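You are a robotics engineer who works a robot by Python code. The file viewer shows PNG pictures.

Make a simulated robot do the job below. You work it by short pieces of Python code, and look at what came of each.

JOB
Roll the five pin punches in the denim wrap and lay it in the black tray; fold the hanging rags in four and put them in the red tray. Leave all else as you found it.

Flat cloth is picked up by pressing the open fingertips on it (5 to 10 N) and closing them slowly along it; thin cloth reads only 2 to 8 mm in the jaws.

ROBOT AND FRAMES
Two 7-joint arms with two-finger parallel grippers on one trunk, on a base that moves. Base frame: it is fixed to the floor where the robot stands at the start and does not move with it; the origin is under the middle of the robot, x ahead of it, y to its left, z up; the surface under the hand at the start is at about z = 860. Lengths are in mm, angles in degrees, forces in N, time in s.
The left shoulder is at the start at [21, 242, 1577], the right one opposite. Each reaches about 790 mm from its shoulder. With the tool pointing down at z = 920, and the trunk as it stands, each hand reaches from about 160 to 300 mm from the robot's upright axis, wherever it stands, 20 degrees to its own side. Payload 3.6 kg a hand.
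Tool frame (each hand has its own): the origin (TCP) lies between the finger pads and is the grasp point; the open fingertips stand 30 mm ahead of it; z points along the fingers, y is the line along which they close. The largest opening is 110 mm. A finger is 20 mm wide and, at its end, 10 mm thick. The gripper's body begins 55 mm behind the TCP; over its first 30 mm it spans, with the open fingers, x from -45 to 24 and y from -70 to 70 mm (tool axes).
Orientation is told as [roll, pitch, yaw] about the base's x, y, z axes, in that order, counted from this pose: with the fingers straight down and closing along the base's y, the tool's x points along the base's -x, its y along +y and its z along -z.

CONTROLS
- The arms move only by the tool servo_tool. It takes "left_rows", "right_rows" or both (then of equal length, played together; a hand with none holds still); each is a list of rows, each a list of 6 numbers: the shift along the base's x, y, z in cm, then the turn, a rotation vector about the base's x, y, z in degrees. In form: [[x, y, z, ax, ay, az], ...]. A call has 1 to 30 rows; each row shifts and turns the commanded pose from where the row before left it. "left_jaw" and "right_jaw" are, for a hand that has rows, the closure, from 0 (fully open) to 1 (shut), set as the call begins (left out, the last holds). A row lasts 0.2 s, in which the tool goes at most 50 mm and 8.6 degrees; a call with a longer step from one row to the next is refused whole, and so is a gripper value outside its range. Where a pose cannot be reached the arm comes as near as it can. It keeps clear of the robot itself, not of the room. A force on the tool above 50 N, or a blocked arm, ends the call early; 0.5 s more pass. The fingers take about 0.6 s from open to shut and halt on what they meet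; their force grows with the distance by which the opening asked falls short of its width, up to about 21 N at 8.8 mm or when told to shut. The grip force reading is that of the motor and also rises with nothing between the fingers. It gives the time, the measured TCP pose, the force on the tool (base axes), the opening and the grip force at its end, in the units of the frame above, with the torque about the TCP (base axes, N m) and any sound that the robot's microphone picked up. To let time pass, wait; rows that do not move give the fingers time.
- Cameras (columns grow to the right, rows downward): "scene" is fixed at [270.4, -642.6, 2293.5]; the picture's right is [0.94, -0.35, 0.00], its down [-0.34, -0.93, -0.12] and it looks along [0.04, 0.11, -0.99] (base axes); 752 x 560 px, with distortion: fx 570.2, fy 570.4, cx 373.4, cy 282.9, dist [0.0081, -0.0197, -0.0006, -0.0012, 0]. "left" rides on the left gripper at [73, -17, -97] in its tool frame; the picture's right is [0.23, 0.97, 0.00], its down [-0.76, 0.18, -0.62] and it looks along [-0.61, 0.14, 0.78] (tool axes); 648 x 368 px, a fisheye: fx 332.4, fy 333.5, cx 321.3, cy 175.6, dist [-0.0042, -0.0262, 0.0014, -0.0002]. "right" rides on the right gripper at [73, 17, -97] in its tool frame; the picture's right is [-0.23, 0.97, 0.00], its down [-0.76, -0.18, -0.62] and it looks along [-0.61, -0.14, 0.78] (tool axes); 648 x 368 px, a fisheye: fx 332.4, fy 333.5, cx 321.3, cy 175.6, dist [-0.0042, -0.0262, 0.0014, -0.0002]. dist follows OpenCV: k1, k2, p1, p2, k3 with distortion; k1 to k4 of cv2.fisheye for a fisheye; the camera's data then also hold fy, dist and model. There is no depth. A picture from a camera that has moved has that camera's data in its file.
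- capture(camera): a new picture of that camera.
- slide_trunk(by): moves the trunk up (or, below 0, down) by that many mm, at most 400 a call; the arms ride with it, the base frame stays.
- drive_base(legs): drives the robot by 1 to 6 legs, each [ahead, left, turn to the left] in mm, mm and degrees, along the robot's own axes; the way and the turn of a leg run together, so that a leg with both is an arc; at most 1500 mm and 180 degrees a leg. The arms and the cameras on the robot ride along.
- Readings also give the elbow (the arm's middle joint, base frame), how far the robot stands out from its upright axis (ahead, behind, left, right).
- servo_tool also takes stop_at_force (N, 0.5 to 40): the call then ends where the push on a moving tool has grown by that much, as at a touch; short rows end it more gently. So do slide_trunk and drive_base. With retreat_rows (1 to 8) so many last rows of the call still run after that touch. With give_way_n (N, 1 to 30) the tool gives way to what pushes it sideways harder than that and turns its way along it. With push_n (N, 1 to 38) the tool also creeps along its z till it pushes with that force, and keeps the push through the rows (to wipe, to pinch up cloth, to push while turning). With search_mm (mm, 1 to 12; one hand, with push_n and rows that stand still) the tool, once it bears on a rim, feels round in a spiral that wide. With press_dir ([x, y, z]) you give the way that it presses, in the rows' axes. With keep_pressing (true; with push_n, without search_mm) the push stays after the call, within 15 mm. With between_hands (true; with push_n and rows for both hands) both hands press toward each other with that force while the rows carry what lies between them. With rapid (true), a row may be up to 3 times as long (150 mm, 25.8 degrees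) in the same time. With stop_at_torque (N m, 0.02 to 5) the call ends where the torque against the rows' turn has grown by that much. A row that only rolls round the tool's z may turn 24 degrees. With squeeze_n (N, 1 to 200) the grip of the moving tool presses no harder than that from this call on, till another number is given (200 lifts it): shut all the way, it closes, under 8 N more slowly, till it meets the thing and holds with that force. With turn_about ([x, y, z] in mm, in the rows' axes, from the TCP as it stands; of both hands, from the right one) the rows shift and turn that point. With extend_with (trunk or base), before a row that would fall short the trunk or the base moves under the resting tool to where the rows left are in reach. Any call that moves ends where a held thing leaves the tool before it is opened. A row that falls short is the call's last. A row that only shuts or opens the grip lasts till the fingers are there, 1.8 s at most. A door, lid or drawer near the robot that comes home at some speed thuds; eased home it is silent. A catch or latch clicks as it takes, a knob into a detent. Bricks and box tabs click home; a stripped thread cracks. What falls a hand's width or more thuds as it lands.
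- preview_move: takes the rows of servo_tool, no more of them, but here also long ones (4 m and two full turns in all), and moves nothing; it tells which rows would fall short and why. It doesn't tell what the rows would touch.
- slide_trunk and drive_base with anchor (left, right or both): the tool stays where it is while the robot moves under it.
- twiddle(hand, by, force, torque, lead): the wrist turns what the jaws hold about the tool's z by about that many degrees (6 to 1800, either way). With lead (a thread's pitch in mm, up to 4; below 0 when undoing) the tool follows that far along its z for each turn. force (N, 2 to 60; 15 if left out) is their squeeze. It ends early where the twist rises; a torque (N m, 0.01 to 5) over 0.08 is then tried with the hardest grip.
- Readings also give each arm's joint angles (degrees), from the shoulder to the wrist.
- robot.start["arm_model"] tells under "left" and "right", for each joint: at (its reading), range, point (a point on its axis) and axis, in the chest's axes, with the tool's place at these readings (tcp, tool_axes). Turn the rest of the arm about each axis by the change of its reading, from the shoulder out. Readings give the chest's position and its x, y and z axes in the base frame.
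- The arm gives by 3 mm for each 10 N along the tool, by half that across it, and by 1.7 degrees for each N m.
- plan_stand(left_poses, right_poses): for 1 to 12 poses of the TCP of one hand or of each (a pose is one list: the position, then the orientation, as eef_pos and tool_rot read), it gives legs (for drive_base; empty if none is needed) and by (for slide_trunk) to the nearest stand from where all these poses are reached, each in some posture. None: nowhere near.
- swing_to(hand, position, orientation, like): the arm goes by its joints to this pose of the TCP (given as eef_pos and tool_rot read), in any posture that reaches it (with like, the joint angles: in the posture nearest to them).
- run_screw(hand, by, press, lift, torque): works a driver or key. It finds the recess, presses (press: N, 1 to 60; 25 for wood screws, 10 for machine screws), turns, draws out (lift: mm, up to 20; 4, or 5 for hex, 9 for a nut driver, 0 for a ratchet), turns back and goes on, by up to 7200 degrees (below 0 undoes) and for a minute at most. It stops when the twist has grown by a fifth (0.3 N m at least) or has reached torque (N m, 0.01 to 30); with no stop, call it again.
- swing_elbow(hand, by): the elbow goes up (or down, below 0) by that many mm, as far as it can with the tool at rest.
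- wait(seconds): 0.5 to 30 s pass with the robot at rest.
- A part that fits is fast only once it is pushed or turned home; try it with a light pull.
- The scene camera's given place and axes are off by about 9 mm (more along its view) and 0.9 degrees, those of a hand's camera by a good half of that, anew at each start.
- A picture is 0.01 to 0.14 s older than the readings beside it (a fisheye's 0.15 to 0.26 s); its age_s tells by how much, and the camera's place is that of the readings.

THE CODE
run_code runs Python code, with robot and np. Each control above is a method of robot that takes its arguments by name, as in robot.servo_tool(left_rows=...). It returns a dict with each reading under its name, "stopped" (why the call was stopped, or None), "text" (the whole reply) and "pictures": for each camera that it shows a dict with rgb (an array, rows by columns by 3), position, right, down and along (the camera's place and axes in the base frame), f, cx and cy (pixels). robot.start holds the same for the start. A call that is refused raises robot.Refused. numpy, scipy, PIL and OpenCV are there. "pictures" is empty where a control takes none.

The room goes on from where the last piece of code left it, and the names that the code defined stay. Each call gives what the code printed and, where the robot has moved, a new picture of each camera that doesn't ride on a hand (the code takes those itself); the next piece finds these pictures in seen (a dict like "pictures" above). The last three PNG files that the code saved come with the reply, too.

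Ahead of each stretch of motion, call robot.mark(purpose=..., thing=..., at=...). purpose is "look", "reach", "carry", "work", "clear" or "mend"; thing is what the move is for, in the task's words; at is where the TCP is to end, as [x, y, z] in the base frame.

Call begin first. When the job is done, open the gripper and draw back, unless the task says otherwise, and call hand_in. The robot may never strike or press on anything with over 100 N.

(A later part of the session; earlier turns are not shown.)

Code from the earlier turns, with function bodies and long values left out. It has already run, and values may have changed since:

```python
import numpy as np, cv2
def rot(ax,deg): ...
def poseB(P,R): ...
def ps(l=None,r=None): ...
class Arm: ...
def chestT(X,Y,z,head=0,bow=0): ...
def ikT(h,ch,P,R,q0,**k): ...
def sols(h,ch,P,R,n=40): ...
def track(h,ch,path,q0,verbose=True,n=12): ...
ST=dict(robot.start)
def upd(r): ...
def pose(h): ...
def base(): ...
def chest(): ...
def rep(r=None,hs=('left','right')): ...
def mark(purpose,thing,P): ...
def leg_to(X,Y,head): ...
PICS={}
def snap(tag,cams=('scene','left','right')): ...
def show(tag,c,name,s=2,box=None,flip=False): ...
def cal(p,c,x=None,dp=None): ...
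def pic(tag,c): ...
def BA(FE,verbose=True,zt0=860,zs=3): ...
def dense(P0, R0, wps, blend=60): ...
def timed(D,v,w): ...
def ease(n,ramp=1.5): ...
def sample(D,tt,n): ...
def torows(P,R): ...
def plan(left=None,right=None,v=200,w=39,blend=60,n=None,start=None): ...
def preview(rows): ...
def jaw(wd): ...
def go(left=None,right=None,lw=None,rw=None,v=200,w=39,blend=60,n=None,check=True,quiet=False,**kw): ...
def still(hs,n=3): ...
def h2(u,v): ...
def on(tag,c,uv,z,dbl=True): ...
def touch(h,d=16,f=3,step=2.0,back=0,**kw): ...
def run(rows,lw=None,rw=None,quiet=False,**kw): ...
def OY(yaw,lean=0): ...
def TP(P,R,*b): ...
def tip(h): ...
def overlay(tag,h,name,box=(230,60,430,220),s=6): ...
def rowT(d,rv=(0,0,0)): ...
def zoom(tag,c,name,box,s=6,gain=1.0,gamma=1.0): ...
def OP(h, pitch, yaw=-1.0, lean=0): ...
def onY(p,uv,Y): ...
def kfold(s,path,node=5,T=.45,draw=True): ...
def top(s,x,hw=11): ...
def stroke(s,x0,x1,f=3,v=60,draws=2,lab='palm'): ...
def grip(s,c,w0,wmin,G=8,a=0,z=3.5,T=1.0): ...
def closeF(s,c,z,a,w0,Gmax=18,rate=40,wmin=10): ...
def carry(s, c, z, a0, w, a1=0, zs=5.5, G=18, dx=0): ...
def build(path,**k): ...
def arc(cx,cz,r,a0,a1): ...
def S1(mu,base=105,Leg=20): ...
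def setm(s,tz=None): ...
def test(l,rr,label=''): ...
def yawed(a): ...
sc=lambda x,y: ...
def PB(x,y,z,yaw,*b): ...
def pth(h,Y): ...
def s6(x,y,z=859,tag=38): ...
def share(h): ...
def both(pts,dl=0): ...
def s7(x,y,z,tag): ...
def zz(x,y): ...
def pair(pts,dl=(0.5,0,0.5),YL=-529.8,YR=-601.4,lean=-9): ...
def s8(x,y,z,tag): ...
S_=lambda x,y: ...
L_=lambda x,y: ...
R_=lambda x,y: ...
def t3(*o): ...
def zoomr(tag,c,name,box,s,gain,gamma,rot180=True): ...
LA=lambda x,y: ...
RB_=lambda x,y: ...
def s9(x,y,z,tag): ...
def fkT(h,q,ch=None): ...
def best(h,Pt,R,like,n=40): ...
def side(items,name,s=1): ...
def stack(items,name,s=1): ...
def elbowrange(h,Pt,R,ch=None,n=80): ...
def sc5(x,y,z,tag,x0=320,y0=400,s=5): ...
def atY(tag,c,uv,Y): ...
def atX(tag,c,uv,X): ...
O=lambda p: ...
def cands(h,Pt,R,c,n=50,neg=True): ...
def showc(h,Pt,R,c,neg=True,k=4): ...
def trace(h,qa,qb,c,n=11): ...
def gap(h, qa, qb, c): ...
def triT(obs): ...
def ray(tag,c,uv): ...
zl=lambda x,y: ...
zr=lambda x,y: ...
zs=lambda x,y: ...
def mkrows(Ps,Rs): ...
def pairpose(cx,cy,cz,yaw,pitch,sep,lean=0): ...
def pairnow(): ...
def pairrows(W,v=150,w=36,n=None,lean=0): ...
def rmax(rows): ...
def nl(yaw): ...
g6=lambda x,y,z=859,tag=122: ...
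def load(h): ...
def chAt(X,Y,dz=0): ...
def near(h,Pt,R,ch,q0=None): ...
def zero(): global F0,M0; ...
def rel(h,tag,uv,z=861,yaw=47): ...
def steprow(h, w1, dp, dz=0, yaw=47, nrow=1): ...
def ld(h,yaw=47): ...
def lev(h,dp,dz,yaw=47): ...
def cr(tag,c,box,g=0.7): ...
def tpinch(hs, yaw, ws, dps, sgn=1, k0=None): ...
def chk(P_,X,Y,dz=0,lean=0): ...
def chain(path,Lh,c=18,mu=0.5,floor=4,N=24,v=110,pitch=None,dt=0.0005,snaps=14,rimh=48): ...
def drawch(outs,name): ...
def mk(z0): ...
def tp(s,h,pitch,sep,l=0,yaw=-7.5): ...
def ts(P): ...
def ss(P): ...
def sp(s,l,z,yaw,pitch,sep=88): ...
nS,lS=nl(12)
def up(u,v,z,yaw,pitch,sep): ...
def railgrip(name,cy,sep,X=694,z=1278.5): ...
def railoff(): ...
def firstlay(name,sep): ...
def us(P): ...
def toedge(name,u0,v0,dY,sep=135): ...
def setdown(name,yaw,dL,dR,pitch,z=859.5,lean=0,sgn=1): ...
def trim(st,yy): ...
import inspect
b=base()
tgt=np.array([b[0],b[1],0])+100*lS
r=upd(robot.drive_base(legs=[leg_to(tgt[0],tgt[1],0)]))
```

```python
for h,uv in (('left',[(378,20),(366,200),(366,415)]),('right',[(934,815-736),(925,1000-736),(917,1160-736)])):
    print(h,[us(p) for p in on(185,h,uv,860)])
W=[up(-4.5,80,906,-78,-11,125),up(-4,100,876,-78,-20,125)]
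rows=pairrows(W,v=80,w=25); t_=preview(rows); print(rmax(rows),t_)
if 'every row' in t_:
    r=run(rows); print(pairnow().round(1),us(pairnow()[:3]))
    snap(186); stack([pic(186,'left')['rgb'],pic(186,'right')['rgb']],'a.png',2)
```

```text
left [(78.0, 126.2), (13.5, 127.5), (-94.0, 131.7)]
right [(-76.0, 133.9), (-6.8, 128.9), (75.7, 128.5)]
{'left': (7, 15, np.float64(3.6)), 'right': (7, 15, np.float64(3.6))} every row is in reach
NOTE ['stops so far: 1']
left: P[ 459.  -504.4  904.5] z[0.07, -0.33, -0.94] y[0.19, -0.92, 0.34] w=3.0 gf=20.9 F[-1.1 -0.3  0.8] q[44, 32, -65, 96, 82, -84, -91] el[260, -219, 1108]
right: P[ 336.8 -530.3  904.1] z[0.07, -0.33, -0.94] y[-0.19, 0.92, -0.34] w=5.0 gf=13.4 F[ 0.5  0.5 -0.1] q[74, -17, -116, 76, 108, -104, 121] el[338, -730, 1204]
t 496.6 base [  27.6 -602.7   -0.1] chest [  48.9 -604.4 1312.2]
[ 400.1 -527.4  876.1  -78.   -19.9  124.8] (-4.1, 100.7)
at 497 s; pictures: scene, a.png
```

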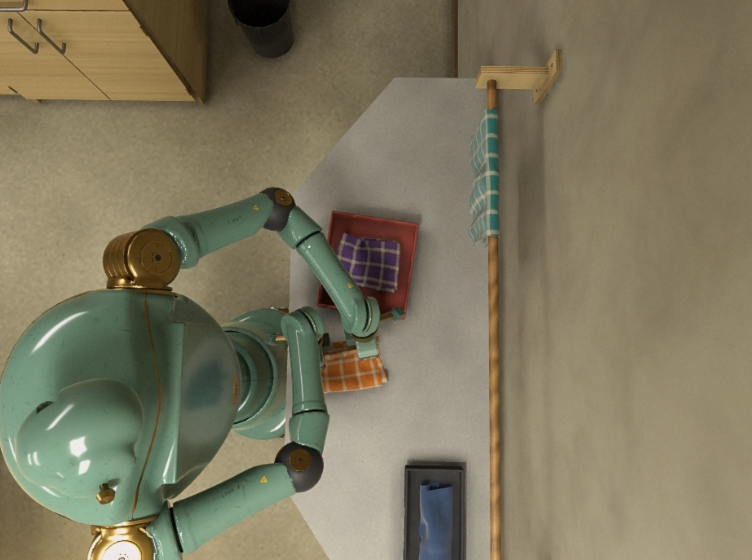

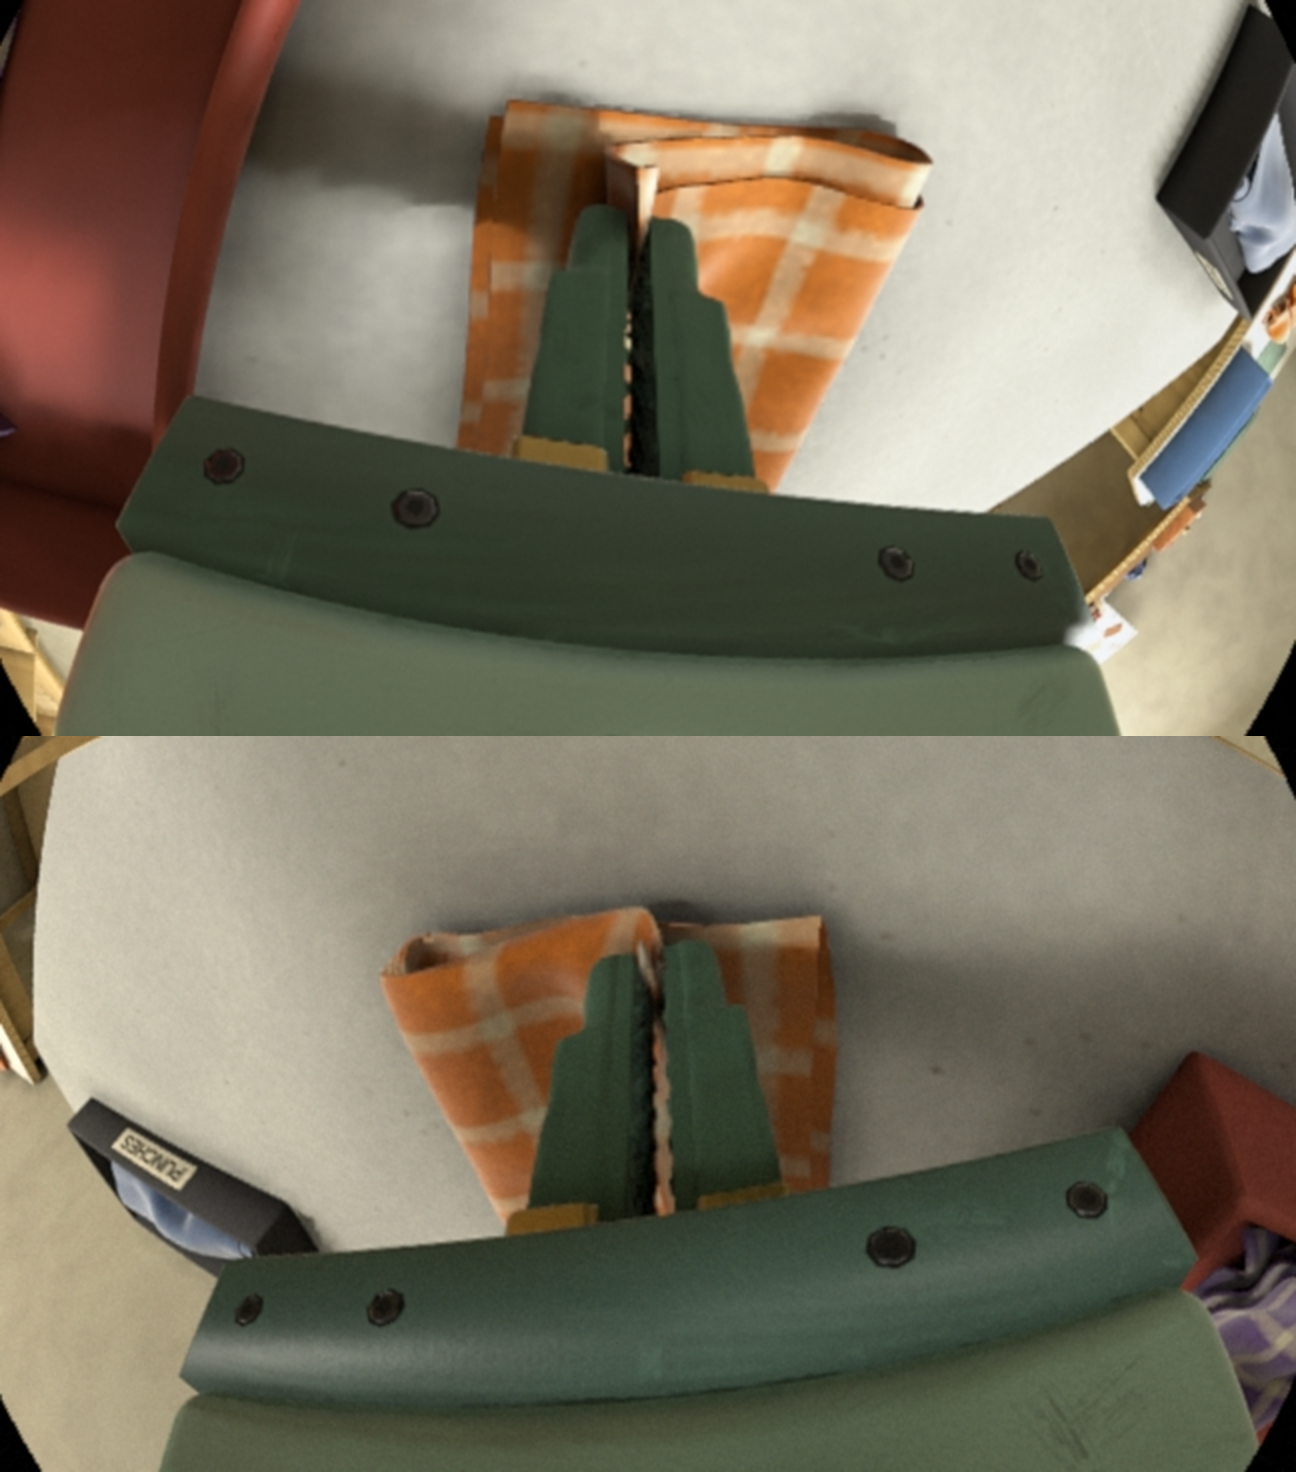

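```python
for h,uv,z in (('left',[(508,100),(490,117),(472,290),(458,445)],860),('right',[(822,917-736),(836,1020-736),(830,1180-736)],860),('left',[(932,160),(922,205),(850,350),(780,480)],868),('right',[(383,975-736),(440,1100-736),(503,1215-736)],868)):
    print(h,z,[us(p) for p in on(186,h,uv,z)])
print(us(tip('left')),us(tip('right')))
stack([cr(186,'left',(220,30,420,250)),cr(186,'right',(240,60,440,250))],'a.png',4)
```

```text
left 860 [(79.6, 126.2), (75.5, 129.6), (29.2, 129.5), (-29.0, 130.9)]
right 860 [(-76.2, 135.0), (-49.2, 136.1), (7.4, 132.0)]
left 868 [(79.8, 4.9), (64.6, 0.6), (6.3, 1.4), (-64.0, 1.4)]
right 868 [(-70.5, 9.8), (-21.3, 7.7), (38.0, 7.8)]
(58.3, 100.6) (-66.5, 100.7)
at 497 s; pictures: a.png
```

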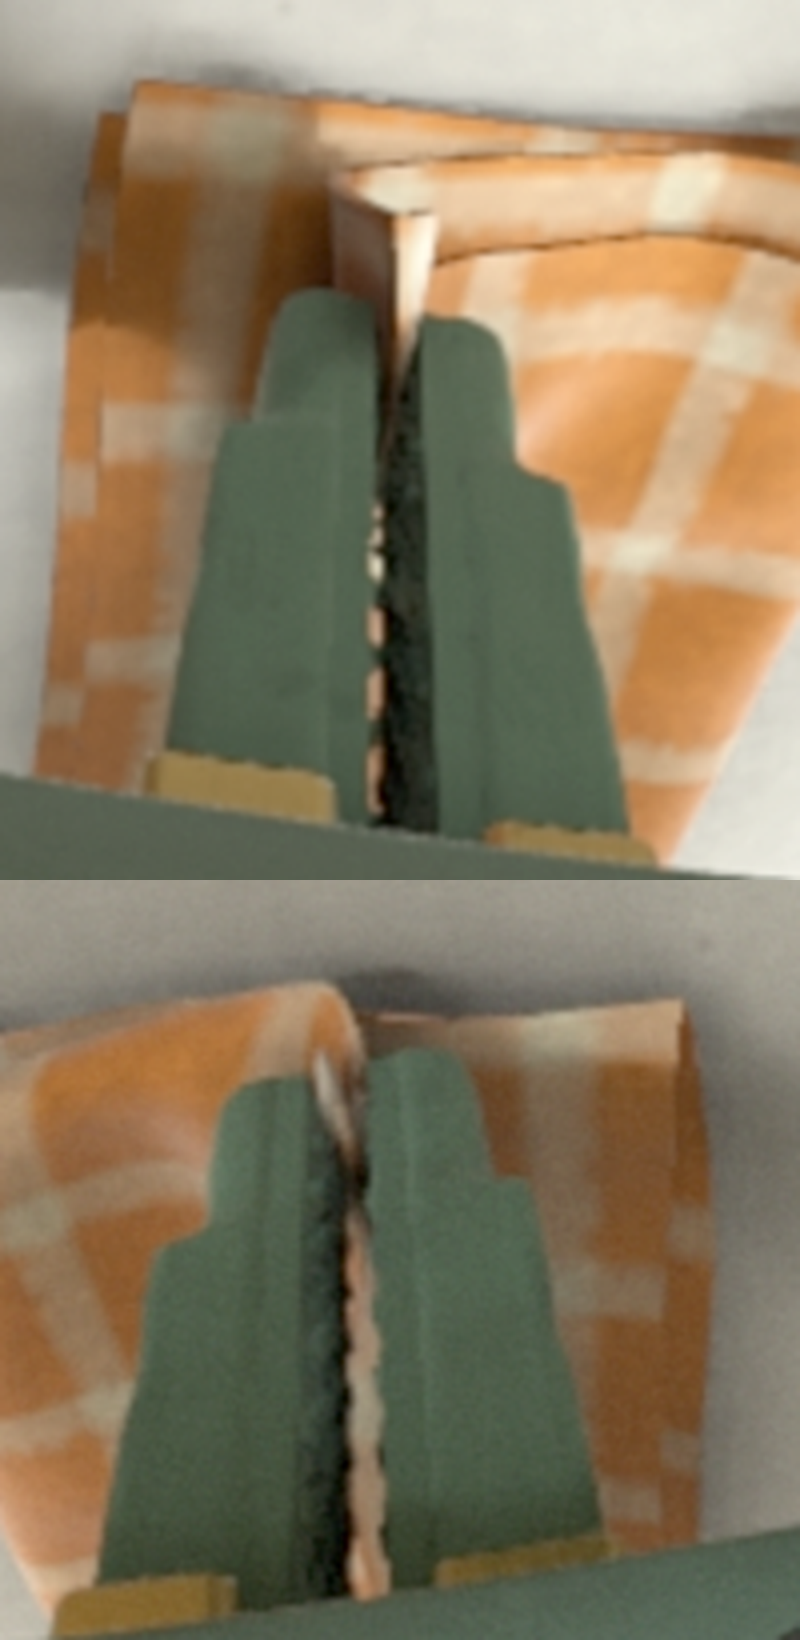

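```python
mark('reach','orange rag',np.array(up(-2,116,923,0,0,0)[:3]))
W=[up(-4,104,874,-78,-21,125),up(-4,116,882,-78,-18,125),up(-3,122,895,-78,-11,122),up(-2,116,894,-78,-4,118)]
rows=pairrows(W,v=50,w=22); t_=preview(rows); print(rmax(rows),t_)
if 'every row' in t_:
    r=run(rows,lw=44,rw=44); print(pairnow().round(1),us(pairnow()[:3]))
    snap(187); stack([pic(187,'left')['rgb'],pic(187,'right')['rgb']],'a.png',2)
```

```text
{'left': (7, 9, np.float64(4.0)), 'right': (7, 10, np.float64(3.9))} every row is in reach
NOTE ['stops so far: 1']
left: P[ 457.  -497.4  923.4] z[0.01, -0.07, -1.0] y[0.21, -0.98, 0.07] w=43.6 gf=0.2 F[-0.3  0.4 -0.3] q[53, 28, -72, 95, 89, -104, -74] el[296, -243, 1132]
right: P[ 340.6 -522.6  924.4] z[0.01, -0.07, -1.0] y[-0.21, 0.98, -0.07] w=43.9 gf=0.1 F[ 0.3  0.3 -0.2] q[72, -6, -105, 87, 98, -97, 116] el[351, -789, 1191]
t 498.4 base [  27.6 -602.7   -0.1] chest [  48.6 -604.2 1312.6]
[ 399.2 -512.   894.   -77.8   -4.   119.2] (-1.8, 115.9)
at 498 s; pictures: scene, a.png
```

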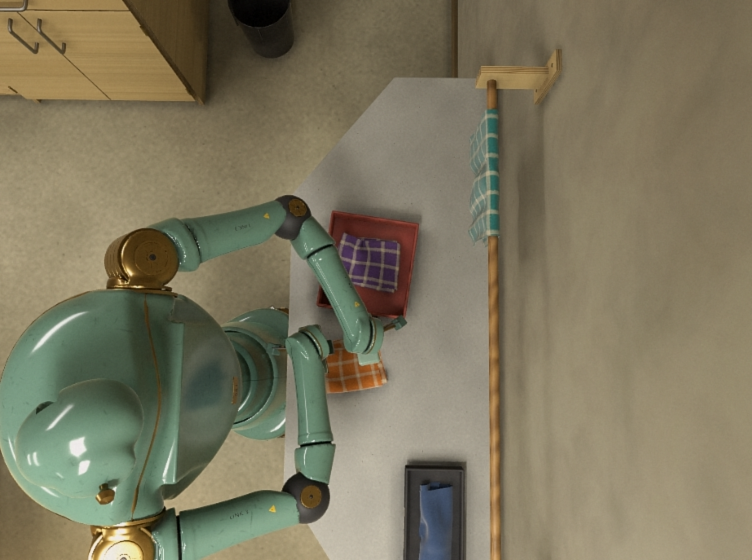

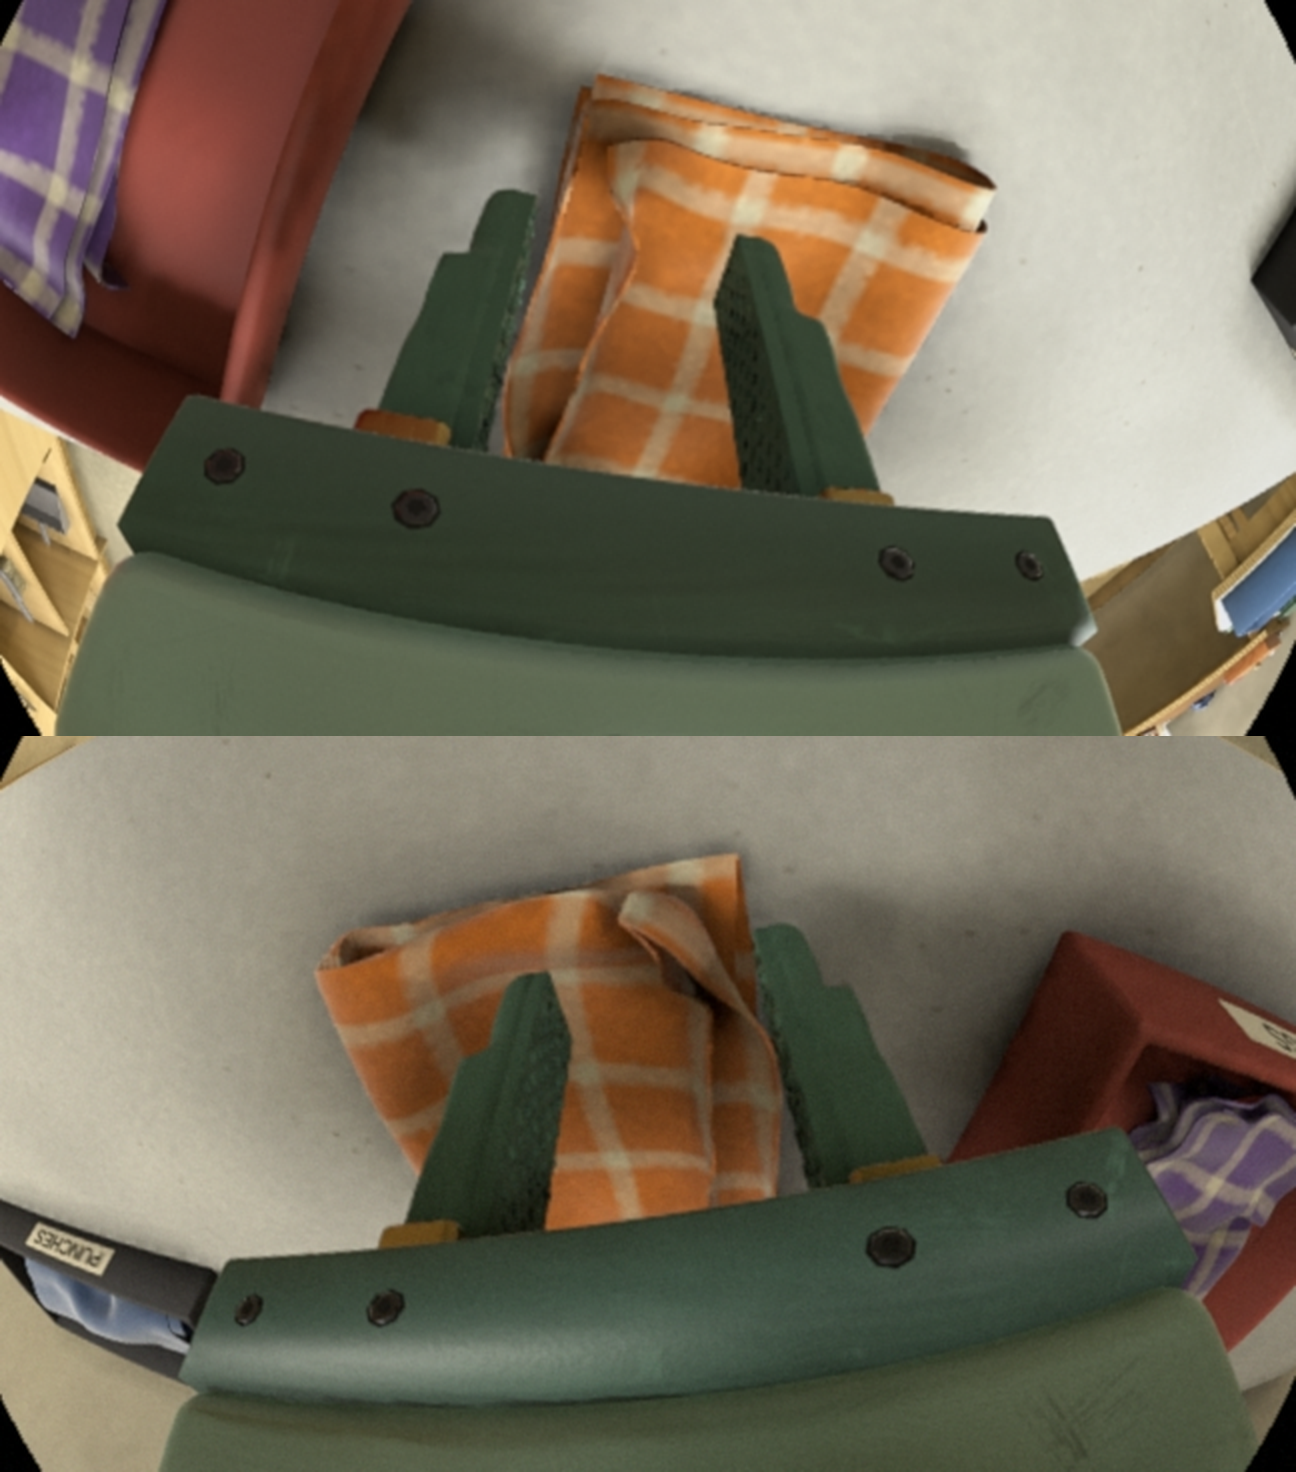

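```python
snap(188)
stack([cr(188,'left',(220,25,420,250)),cr(188,'right',(240,45,440,250))],'a.png',4)
c0=np.array(PICS[188,'scene']['rgb']); zoom(188,'scene','b.png',(300,310,420,410),s=9,gamma=0.8)
```

```text
at 498 s; pictures: a.png, b.png
```

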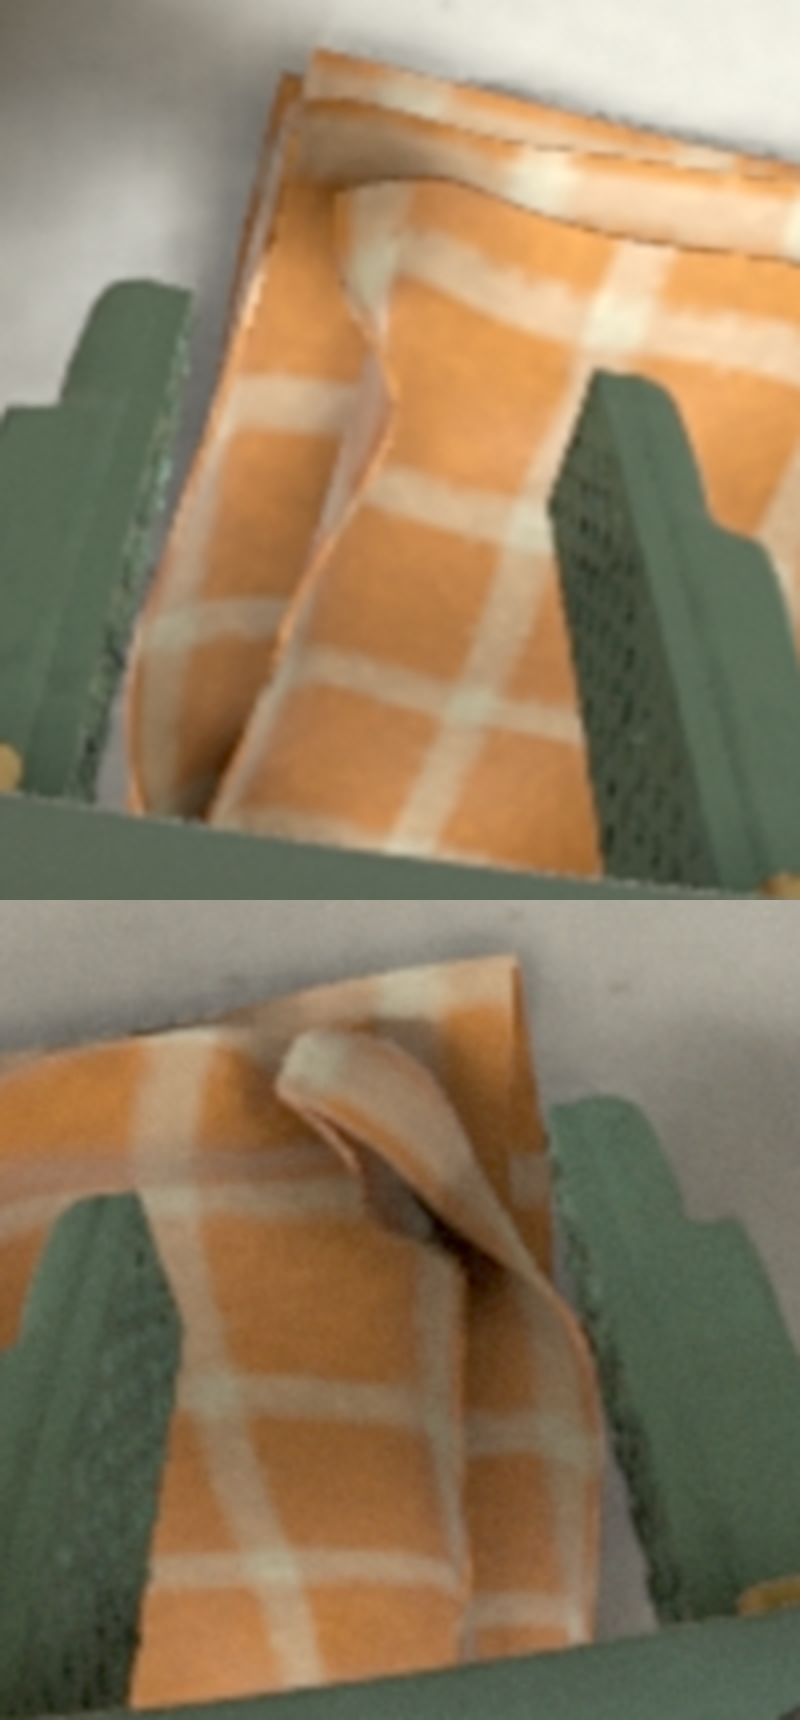

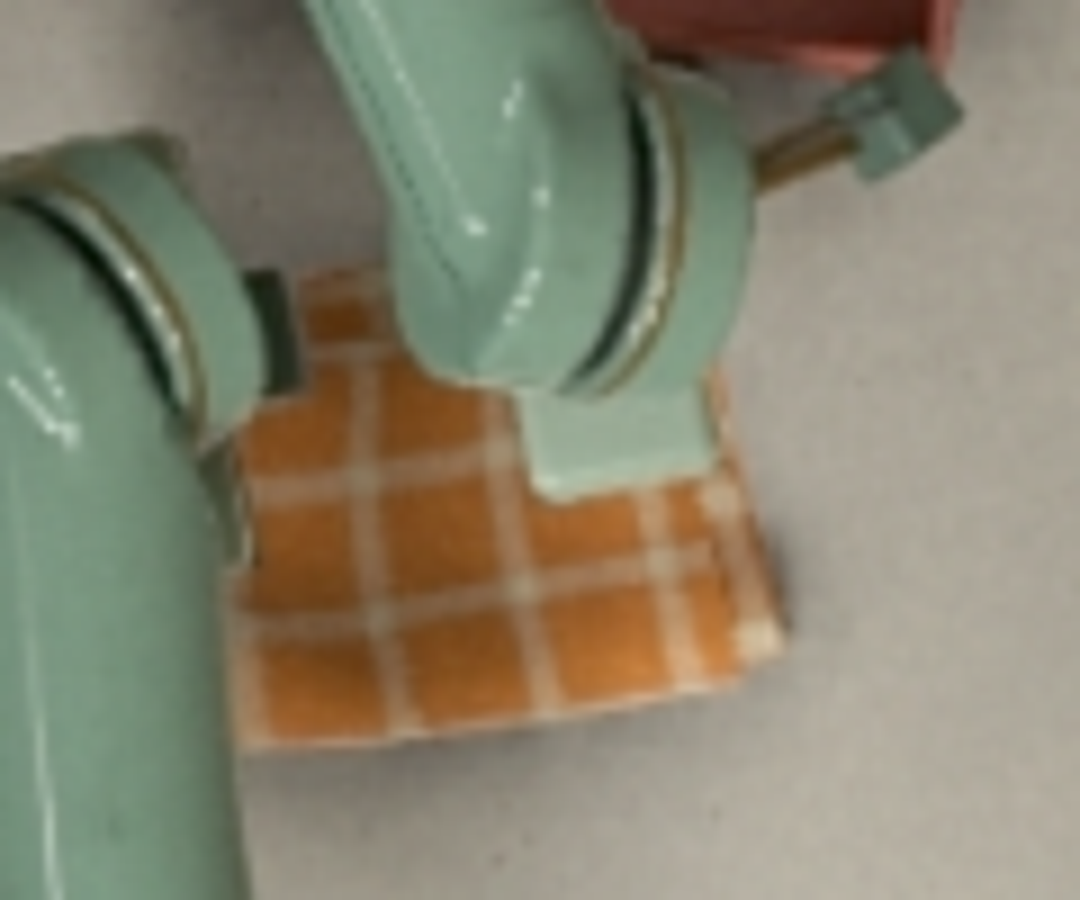

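```python
rel('left',188,[(581,88),(559,165),(545,215),(520,320),(598,75)],860,-78)
rel('right',188,[(739,854-736),(750,905-736),(757,1000-736),(776,1150-736)],860,-78)
print(triT([(188,'left',h2(637,250)),(188,'right',h2(712,1180-736))]))
print(us(tip('left')),us(tip('right')))
```

```text
left (581, 88) [ 472.5 -483.   860. ] n -12.9 l 18.2
left (559, 165) [ 450.4 -485.9  860. ] n -14.7 l -4.0
left (545, 215) [ 434.8 -487.8  860. ] n -16.0 l -19.7
left (520, 320) [ 397.7 -493.2  860. ] n -18.5 l -57.1
left (598, 75) [ 477.3 -485.6  860. ] n -9.4 l 22.4
right (739, 118) [ 320.1 -506.7  860. ] n -21.8 l -16.6
right (750, 169) [ 334.1 -503.2  860. ] n -22.3 l -2.2
right (757, 264) [ 363.  -499.4  860. ] n -20.1 l 26.8
right (776, 414) [ 421.  -487.8  860. ] n -19.3 l 86.0
(array([ 387.8, -505.4,  904.9]), [103.2, 103.2])
(57.8, 116.1) (-61.4, 115.7)
at 498 s; pictures: none, as the robot has not moved
```

```python
st=setdown('orange rag',-78,(3.5,-5),(-3.5,3),-4,z=860.5,sgn=-1)
snap(189); stack([cr(189,'left',(200,25,440,250)),cr(189,'right',(200,45,440,250))],'a.png',4)
```

```text
NOTE ['stops so far: 1']
left t 500.1 w 43.6 gf 0.1 Fn,l,z -0.2 -0.0 1.1 centre n 62.8 l 0.4 z 861.1 pitch 4.0
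right t 500.1 w 43.9 gf 0.1 Fn,l,z -0.6 0.2 1.9 centre n -7.7 l -11.8 z 861.2 pitch 4.2
at 500 s; pictures: scene, a.png
```

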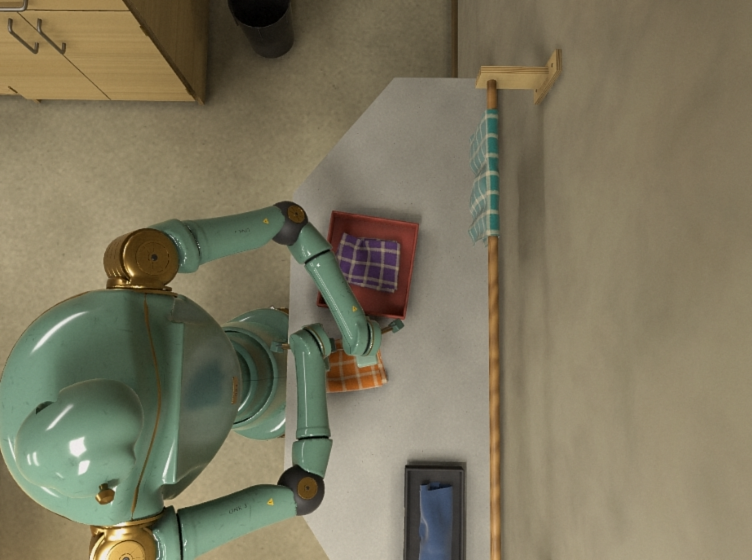

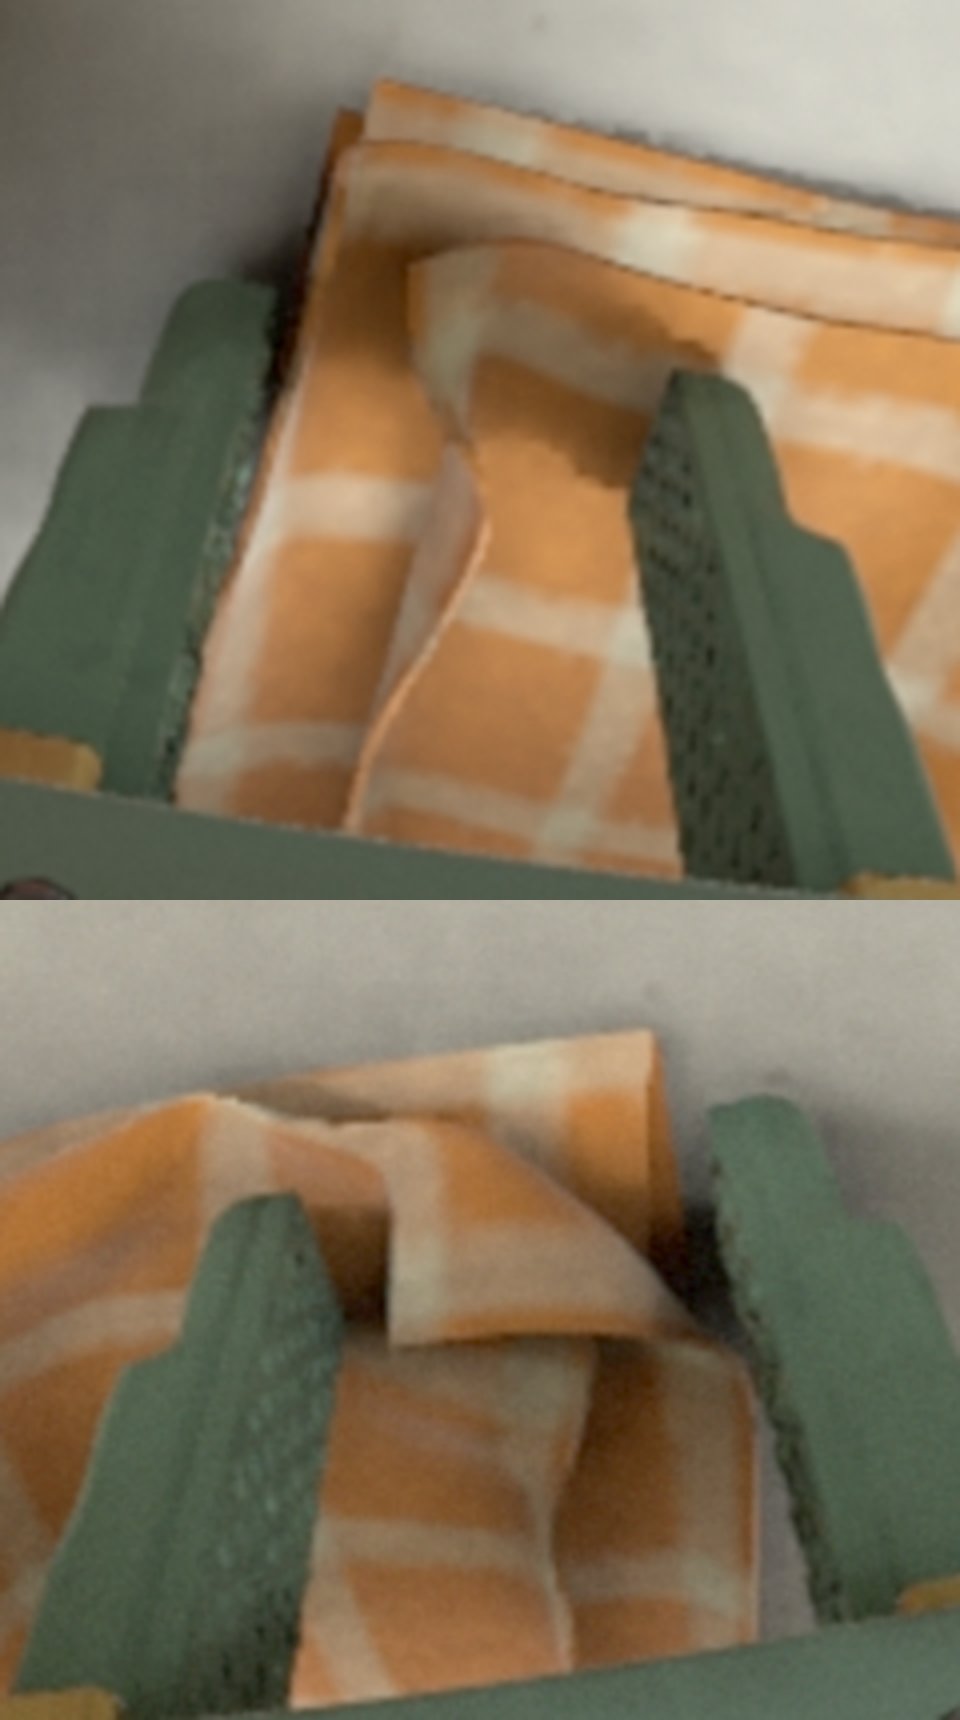

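```python
snap(190); stack([cr(190,'right',(230,50,430,230))],'a.png',6)
for z in (863,872,882):
    rel('right',190,[(2*297.5,2*156.3),(2*296,2*101),(2*375,2*154)],z,-78)
```

```text
right (595.0, 312.6) [ 357.3 -535.9  863. ] n 18.1 l 10.8
right (592, 202) [ 328.8 -534.9  863. ] n 11.2 l -16.8
right (750, 308) [ 354.6 -500.3  863. ] n -17.3 l 15.6
right (595.0, 312.6) [ 350.8 -534.3  872. ] n 15.2 l 4.8
right (592, 202) [ 324.4 -533.3  872. ] n 8.8 l -20.8
right (750, 308) [ 348.2 -501.2  872. ] n -17.7 l 9.2
right (595.0, 312.6) [ 343.5 -532.4  882. ] n 11.9 l -1.9
right (592, 202) [ 319.5 -531.6  882. ] n 6.0 l -25.3
right (750, 308) [ 341.2 -502.3  882. ] n -18.1 l 2.1
at 500 s; pictures: a.png
```

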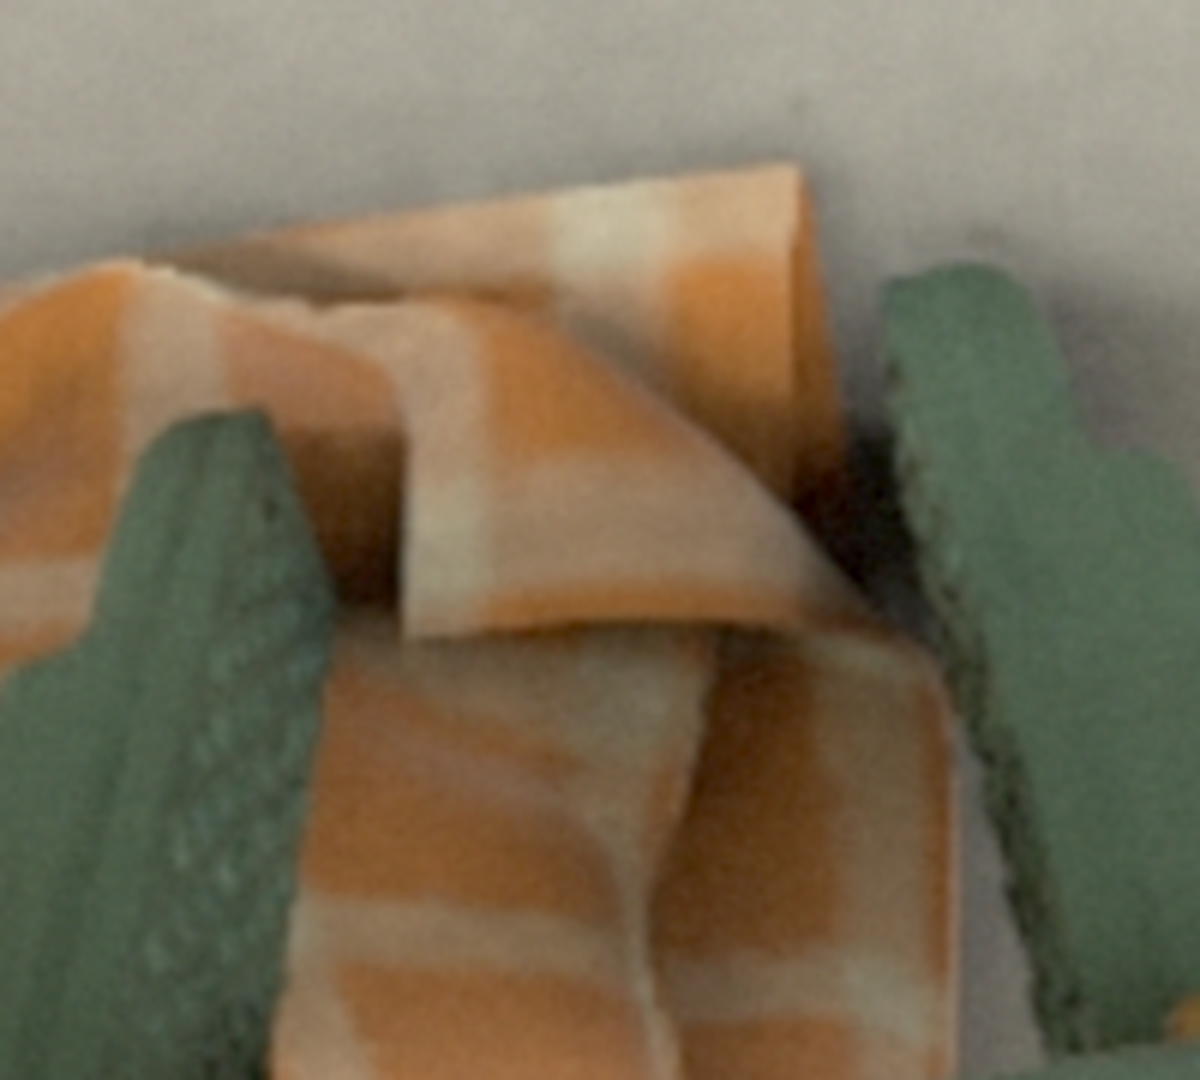

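```python
print(ST['right_joints'] if 'right_joints' in ST else [k for k in ST])
n_,l_=nl(-78)
P,R=pose('right'); y=R[:,1]*np.sign(R[:,1]@n_); I0=tip('right')+22*y; print(I0)
def inner_pose(I,pitch):
    R=OP('right',pitch,-78); y=R[:,1]*np.sign(R[:,1]@n_); return TP(I-22*y,R)
d=-0.84*n_-0.54*l_
b=base()
for pt in (-4,4,10):
    Pp,Rp=inner_pose(I0+52*d+[0,0,1.5],pt)[:2]
    print(pt,Pp.round(0),near('right',Pp+30*Rp[:,2],Rp,chAt(b[0],b[1],0)))
```

```text
['stopped', 'text', 't', 'left_eef_pos', 'left_tool_rot', 'left_force', 'left_torque', 'left_gripper_width', 'left_finger_force', 'left_joint angles', 'left_elbow', 'right_eef_pos', 'right_tool_rot', 'right_force', 'right_torque', 'right_gripper_width', 'right_finger_force', 'right_joint angles', 'right_elbow', 'trunk travel left (down, up)', 'robot x, y, heading', 'stands out', 'chest position', 'chest axes', 'pictures', 'arm_model', 'left hand out of reach, approached as far as the arm can', "left joints allow a turn about the tool's z of", "right joints allow a turn about the tool's z of", 'a touch in row 6; it went on from row 9', 'left_mean force', 'right_mean force', 'stopped in row 4 (left hand)', 'taken', 'cut short', 'stopped in row 6 (left hand)', 'stopped in row 4 (right hand)', 'stopped in row 2 (right hand)', 'heard', 'stopped in leg 1', 'the right upper arm leant on something, up to 33 N', 'stops so far', 'stopped in row 7 (right hand)', 'the right upper arm leant on something, up to 5 N']
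[ 347.5 -541.9  862.8]
-4 [ 306. -481.  893.] ([66, -14, -108, 79, 94, -95, 117], np.float64(0.0), np.float64(0.0), [326.0, -745.0, 1167.0])
4 [ 307. -486.  896.] ([65, -8, -105, 86, 88, -88, 114], np.float64(0.0), np.float64(0.0), [332.0, -778.0, 1158.0])
10 [ 308. -489.  898.] ([63, -3, -103, 90, 84, -83, 110], np.float64(0.1), np.float64(0.0), [333.0, -803.0, 1151.0])
at 500 s; pictures: none, as the robot has not moved
```

```python
wp=[inner_pose(I0+6*d+[0,0,1.5],-2),inner_pose(I0+28*d+[0,0,2.3],3),inner_pose(I0+52*d+[0,0,2.6],7)]
mark('mend','orange rag',wp[-1][0])
rows=plan(right=wp,v=45,w=15,blend=8); t_=preview(rows); print(rmax(rows),t_)
if 'every row' in t_:
    r=run(rows); snap(191); stack([cr(191,'right',(160,20,440,230)),cr(191,'left',(180,25,460,250))],'a.png',4)
```

```text
{'right': (7, 8, np.float64(2.3))} every row is in reach
NOTE ['stops so far: 1']
right: P[ 307.4 -487.4  896.4] z[-0.02, 0.12, -0.99] y[-0.21, 0.97, 0.12] w=43.9 gf=0.1 F[ 0.2  0.2 -0.3] q[64, -5, -104, 88, 85, -86, 112] el[332, -790, 1154]
t 502.0 base [  27.6 -602.7   -0.1] chest [  48.5 -604.3 1312.6]
at 502 s; pictures: scene, a.png
```

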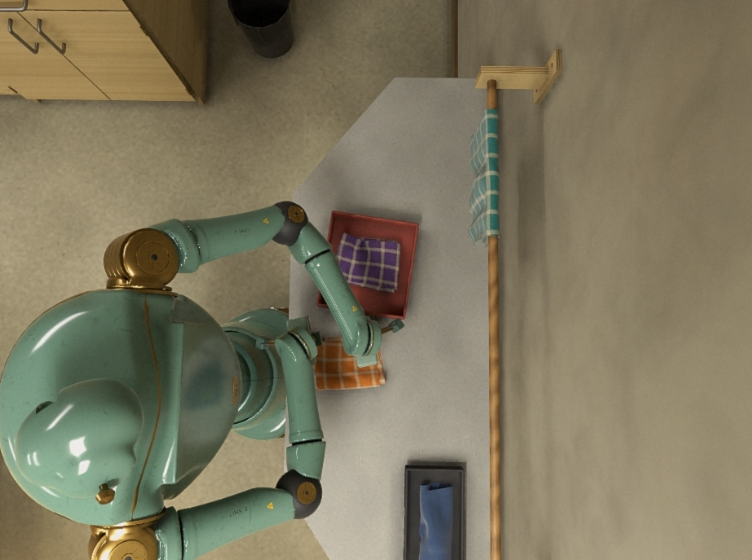

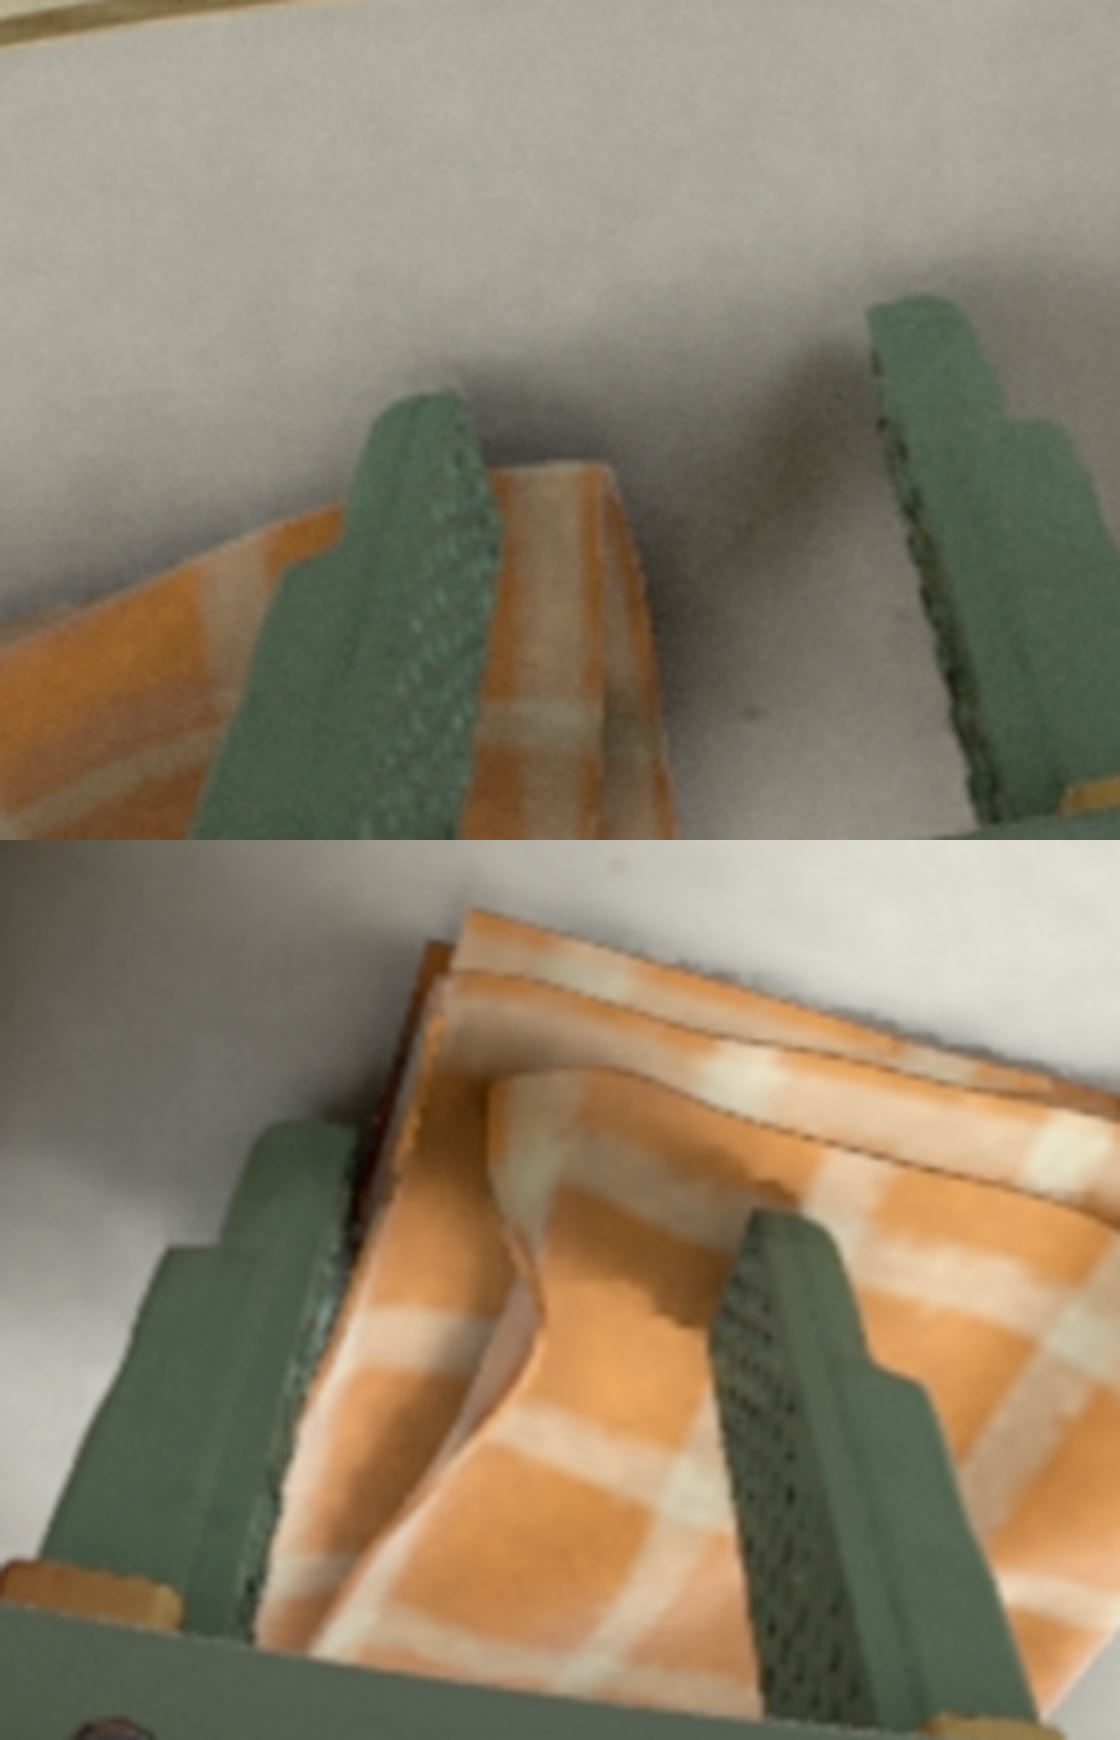

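```python
snap(192)
def u2(x,y,x0,y0,s): return (2*(x/s+x0),2*(y/s+y0))
uv=[u2(608,462,160,20,4),u2(650,640,160,20,4),u2(678,830,160,20,4),u2(290,522,160,20,4),u2(0,625,160,20,4)]
print([us(p) for p in on(192,'right',uv,862)])
stack([pic(192,'right')['rgb'],pic(192,'left')['rgb']],'a.png',2)
zoom(192,'scene','b.png',(300,310,420,410),s=9,gamma=0.8)
```

```text
[(-82.7, 153.7), (-56.1, 152.5), (-21.3, 148.6), (-86.2, 115.9), (-84.0, 73.7)]
at 502 s; pictures: a.png, b.png
```

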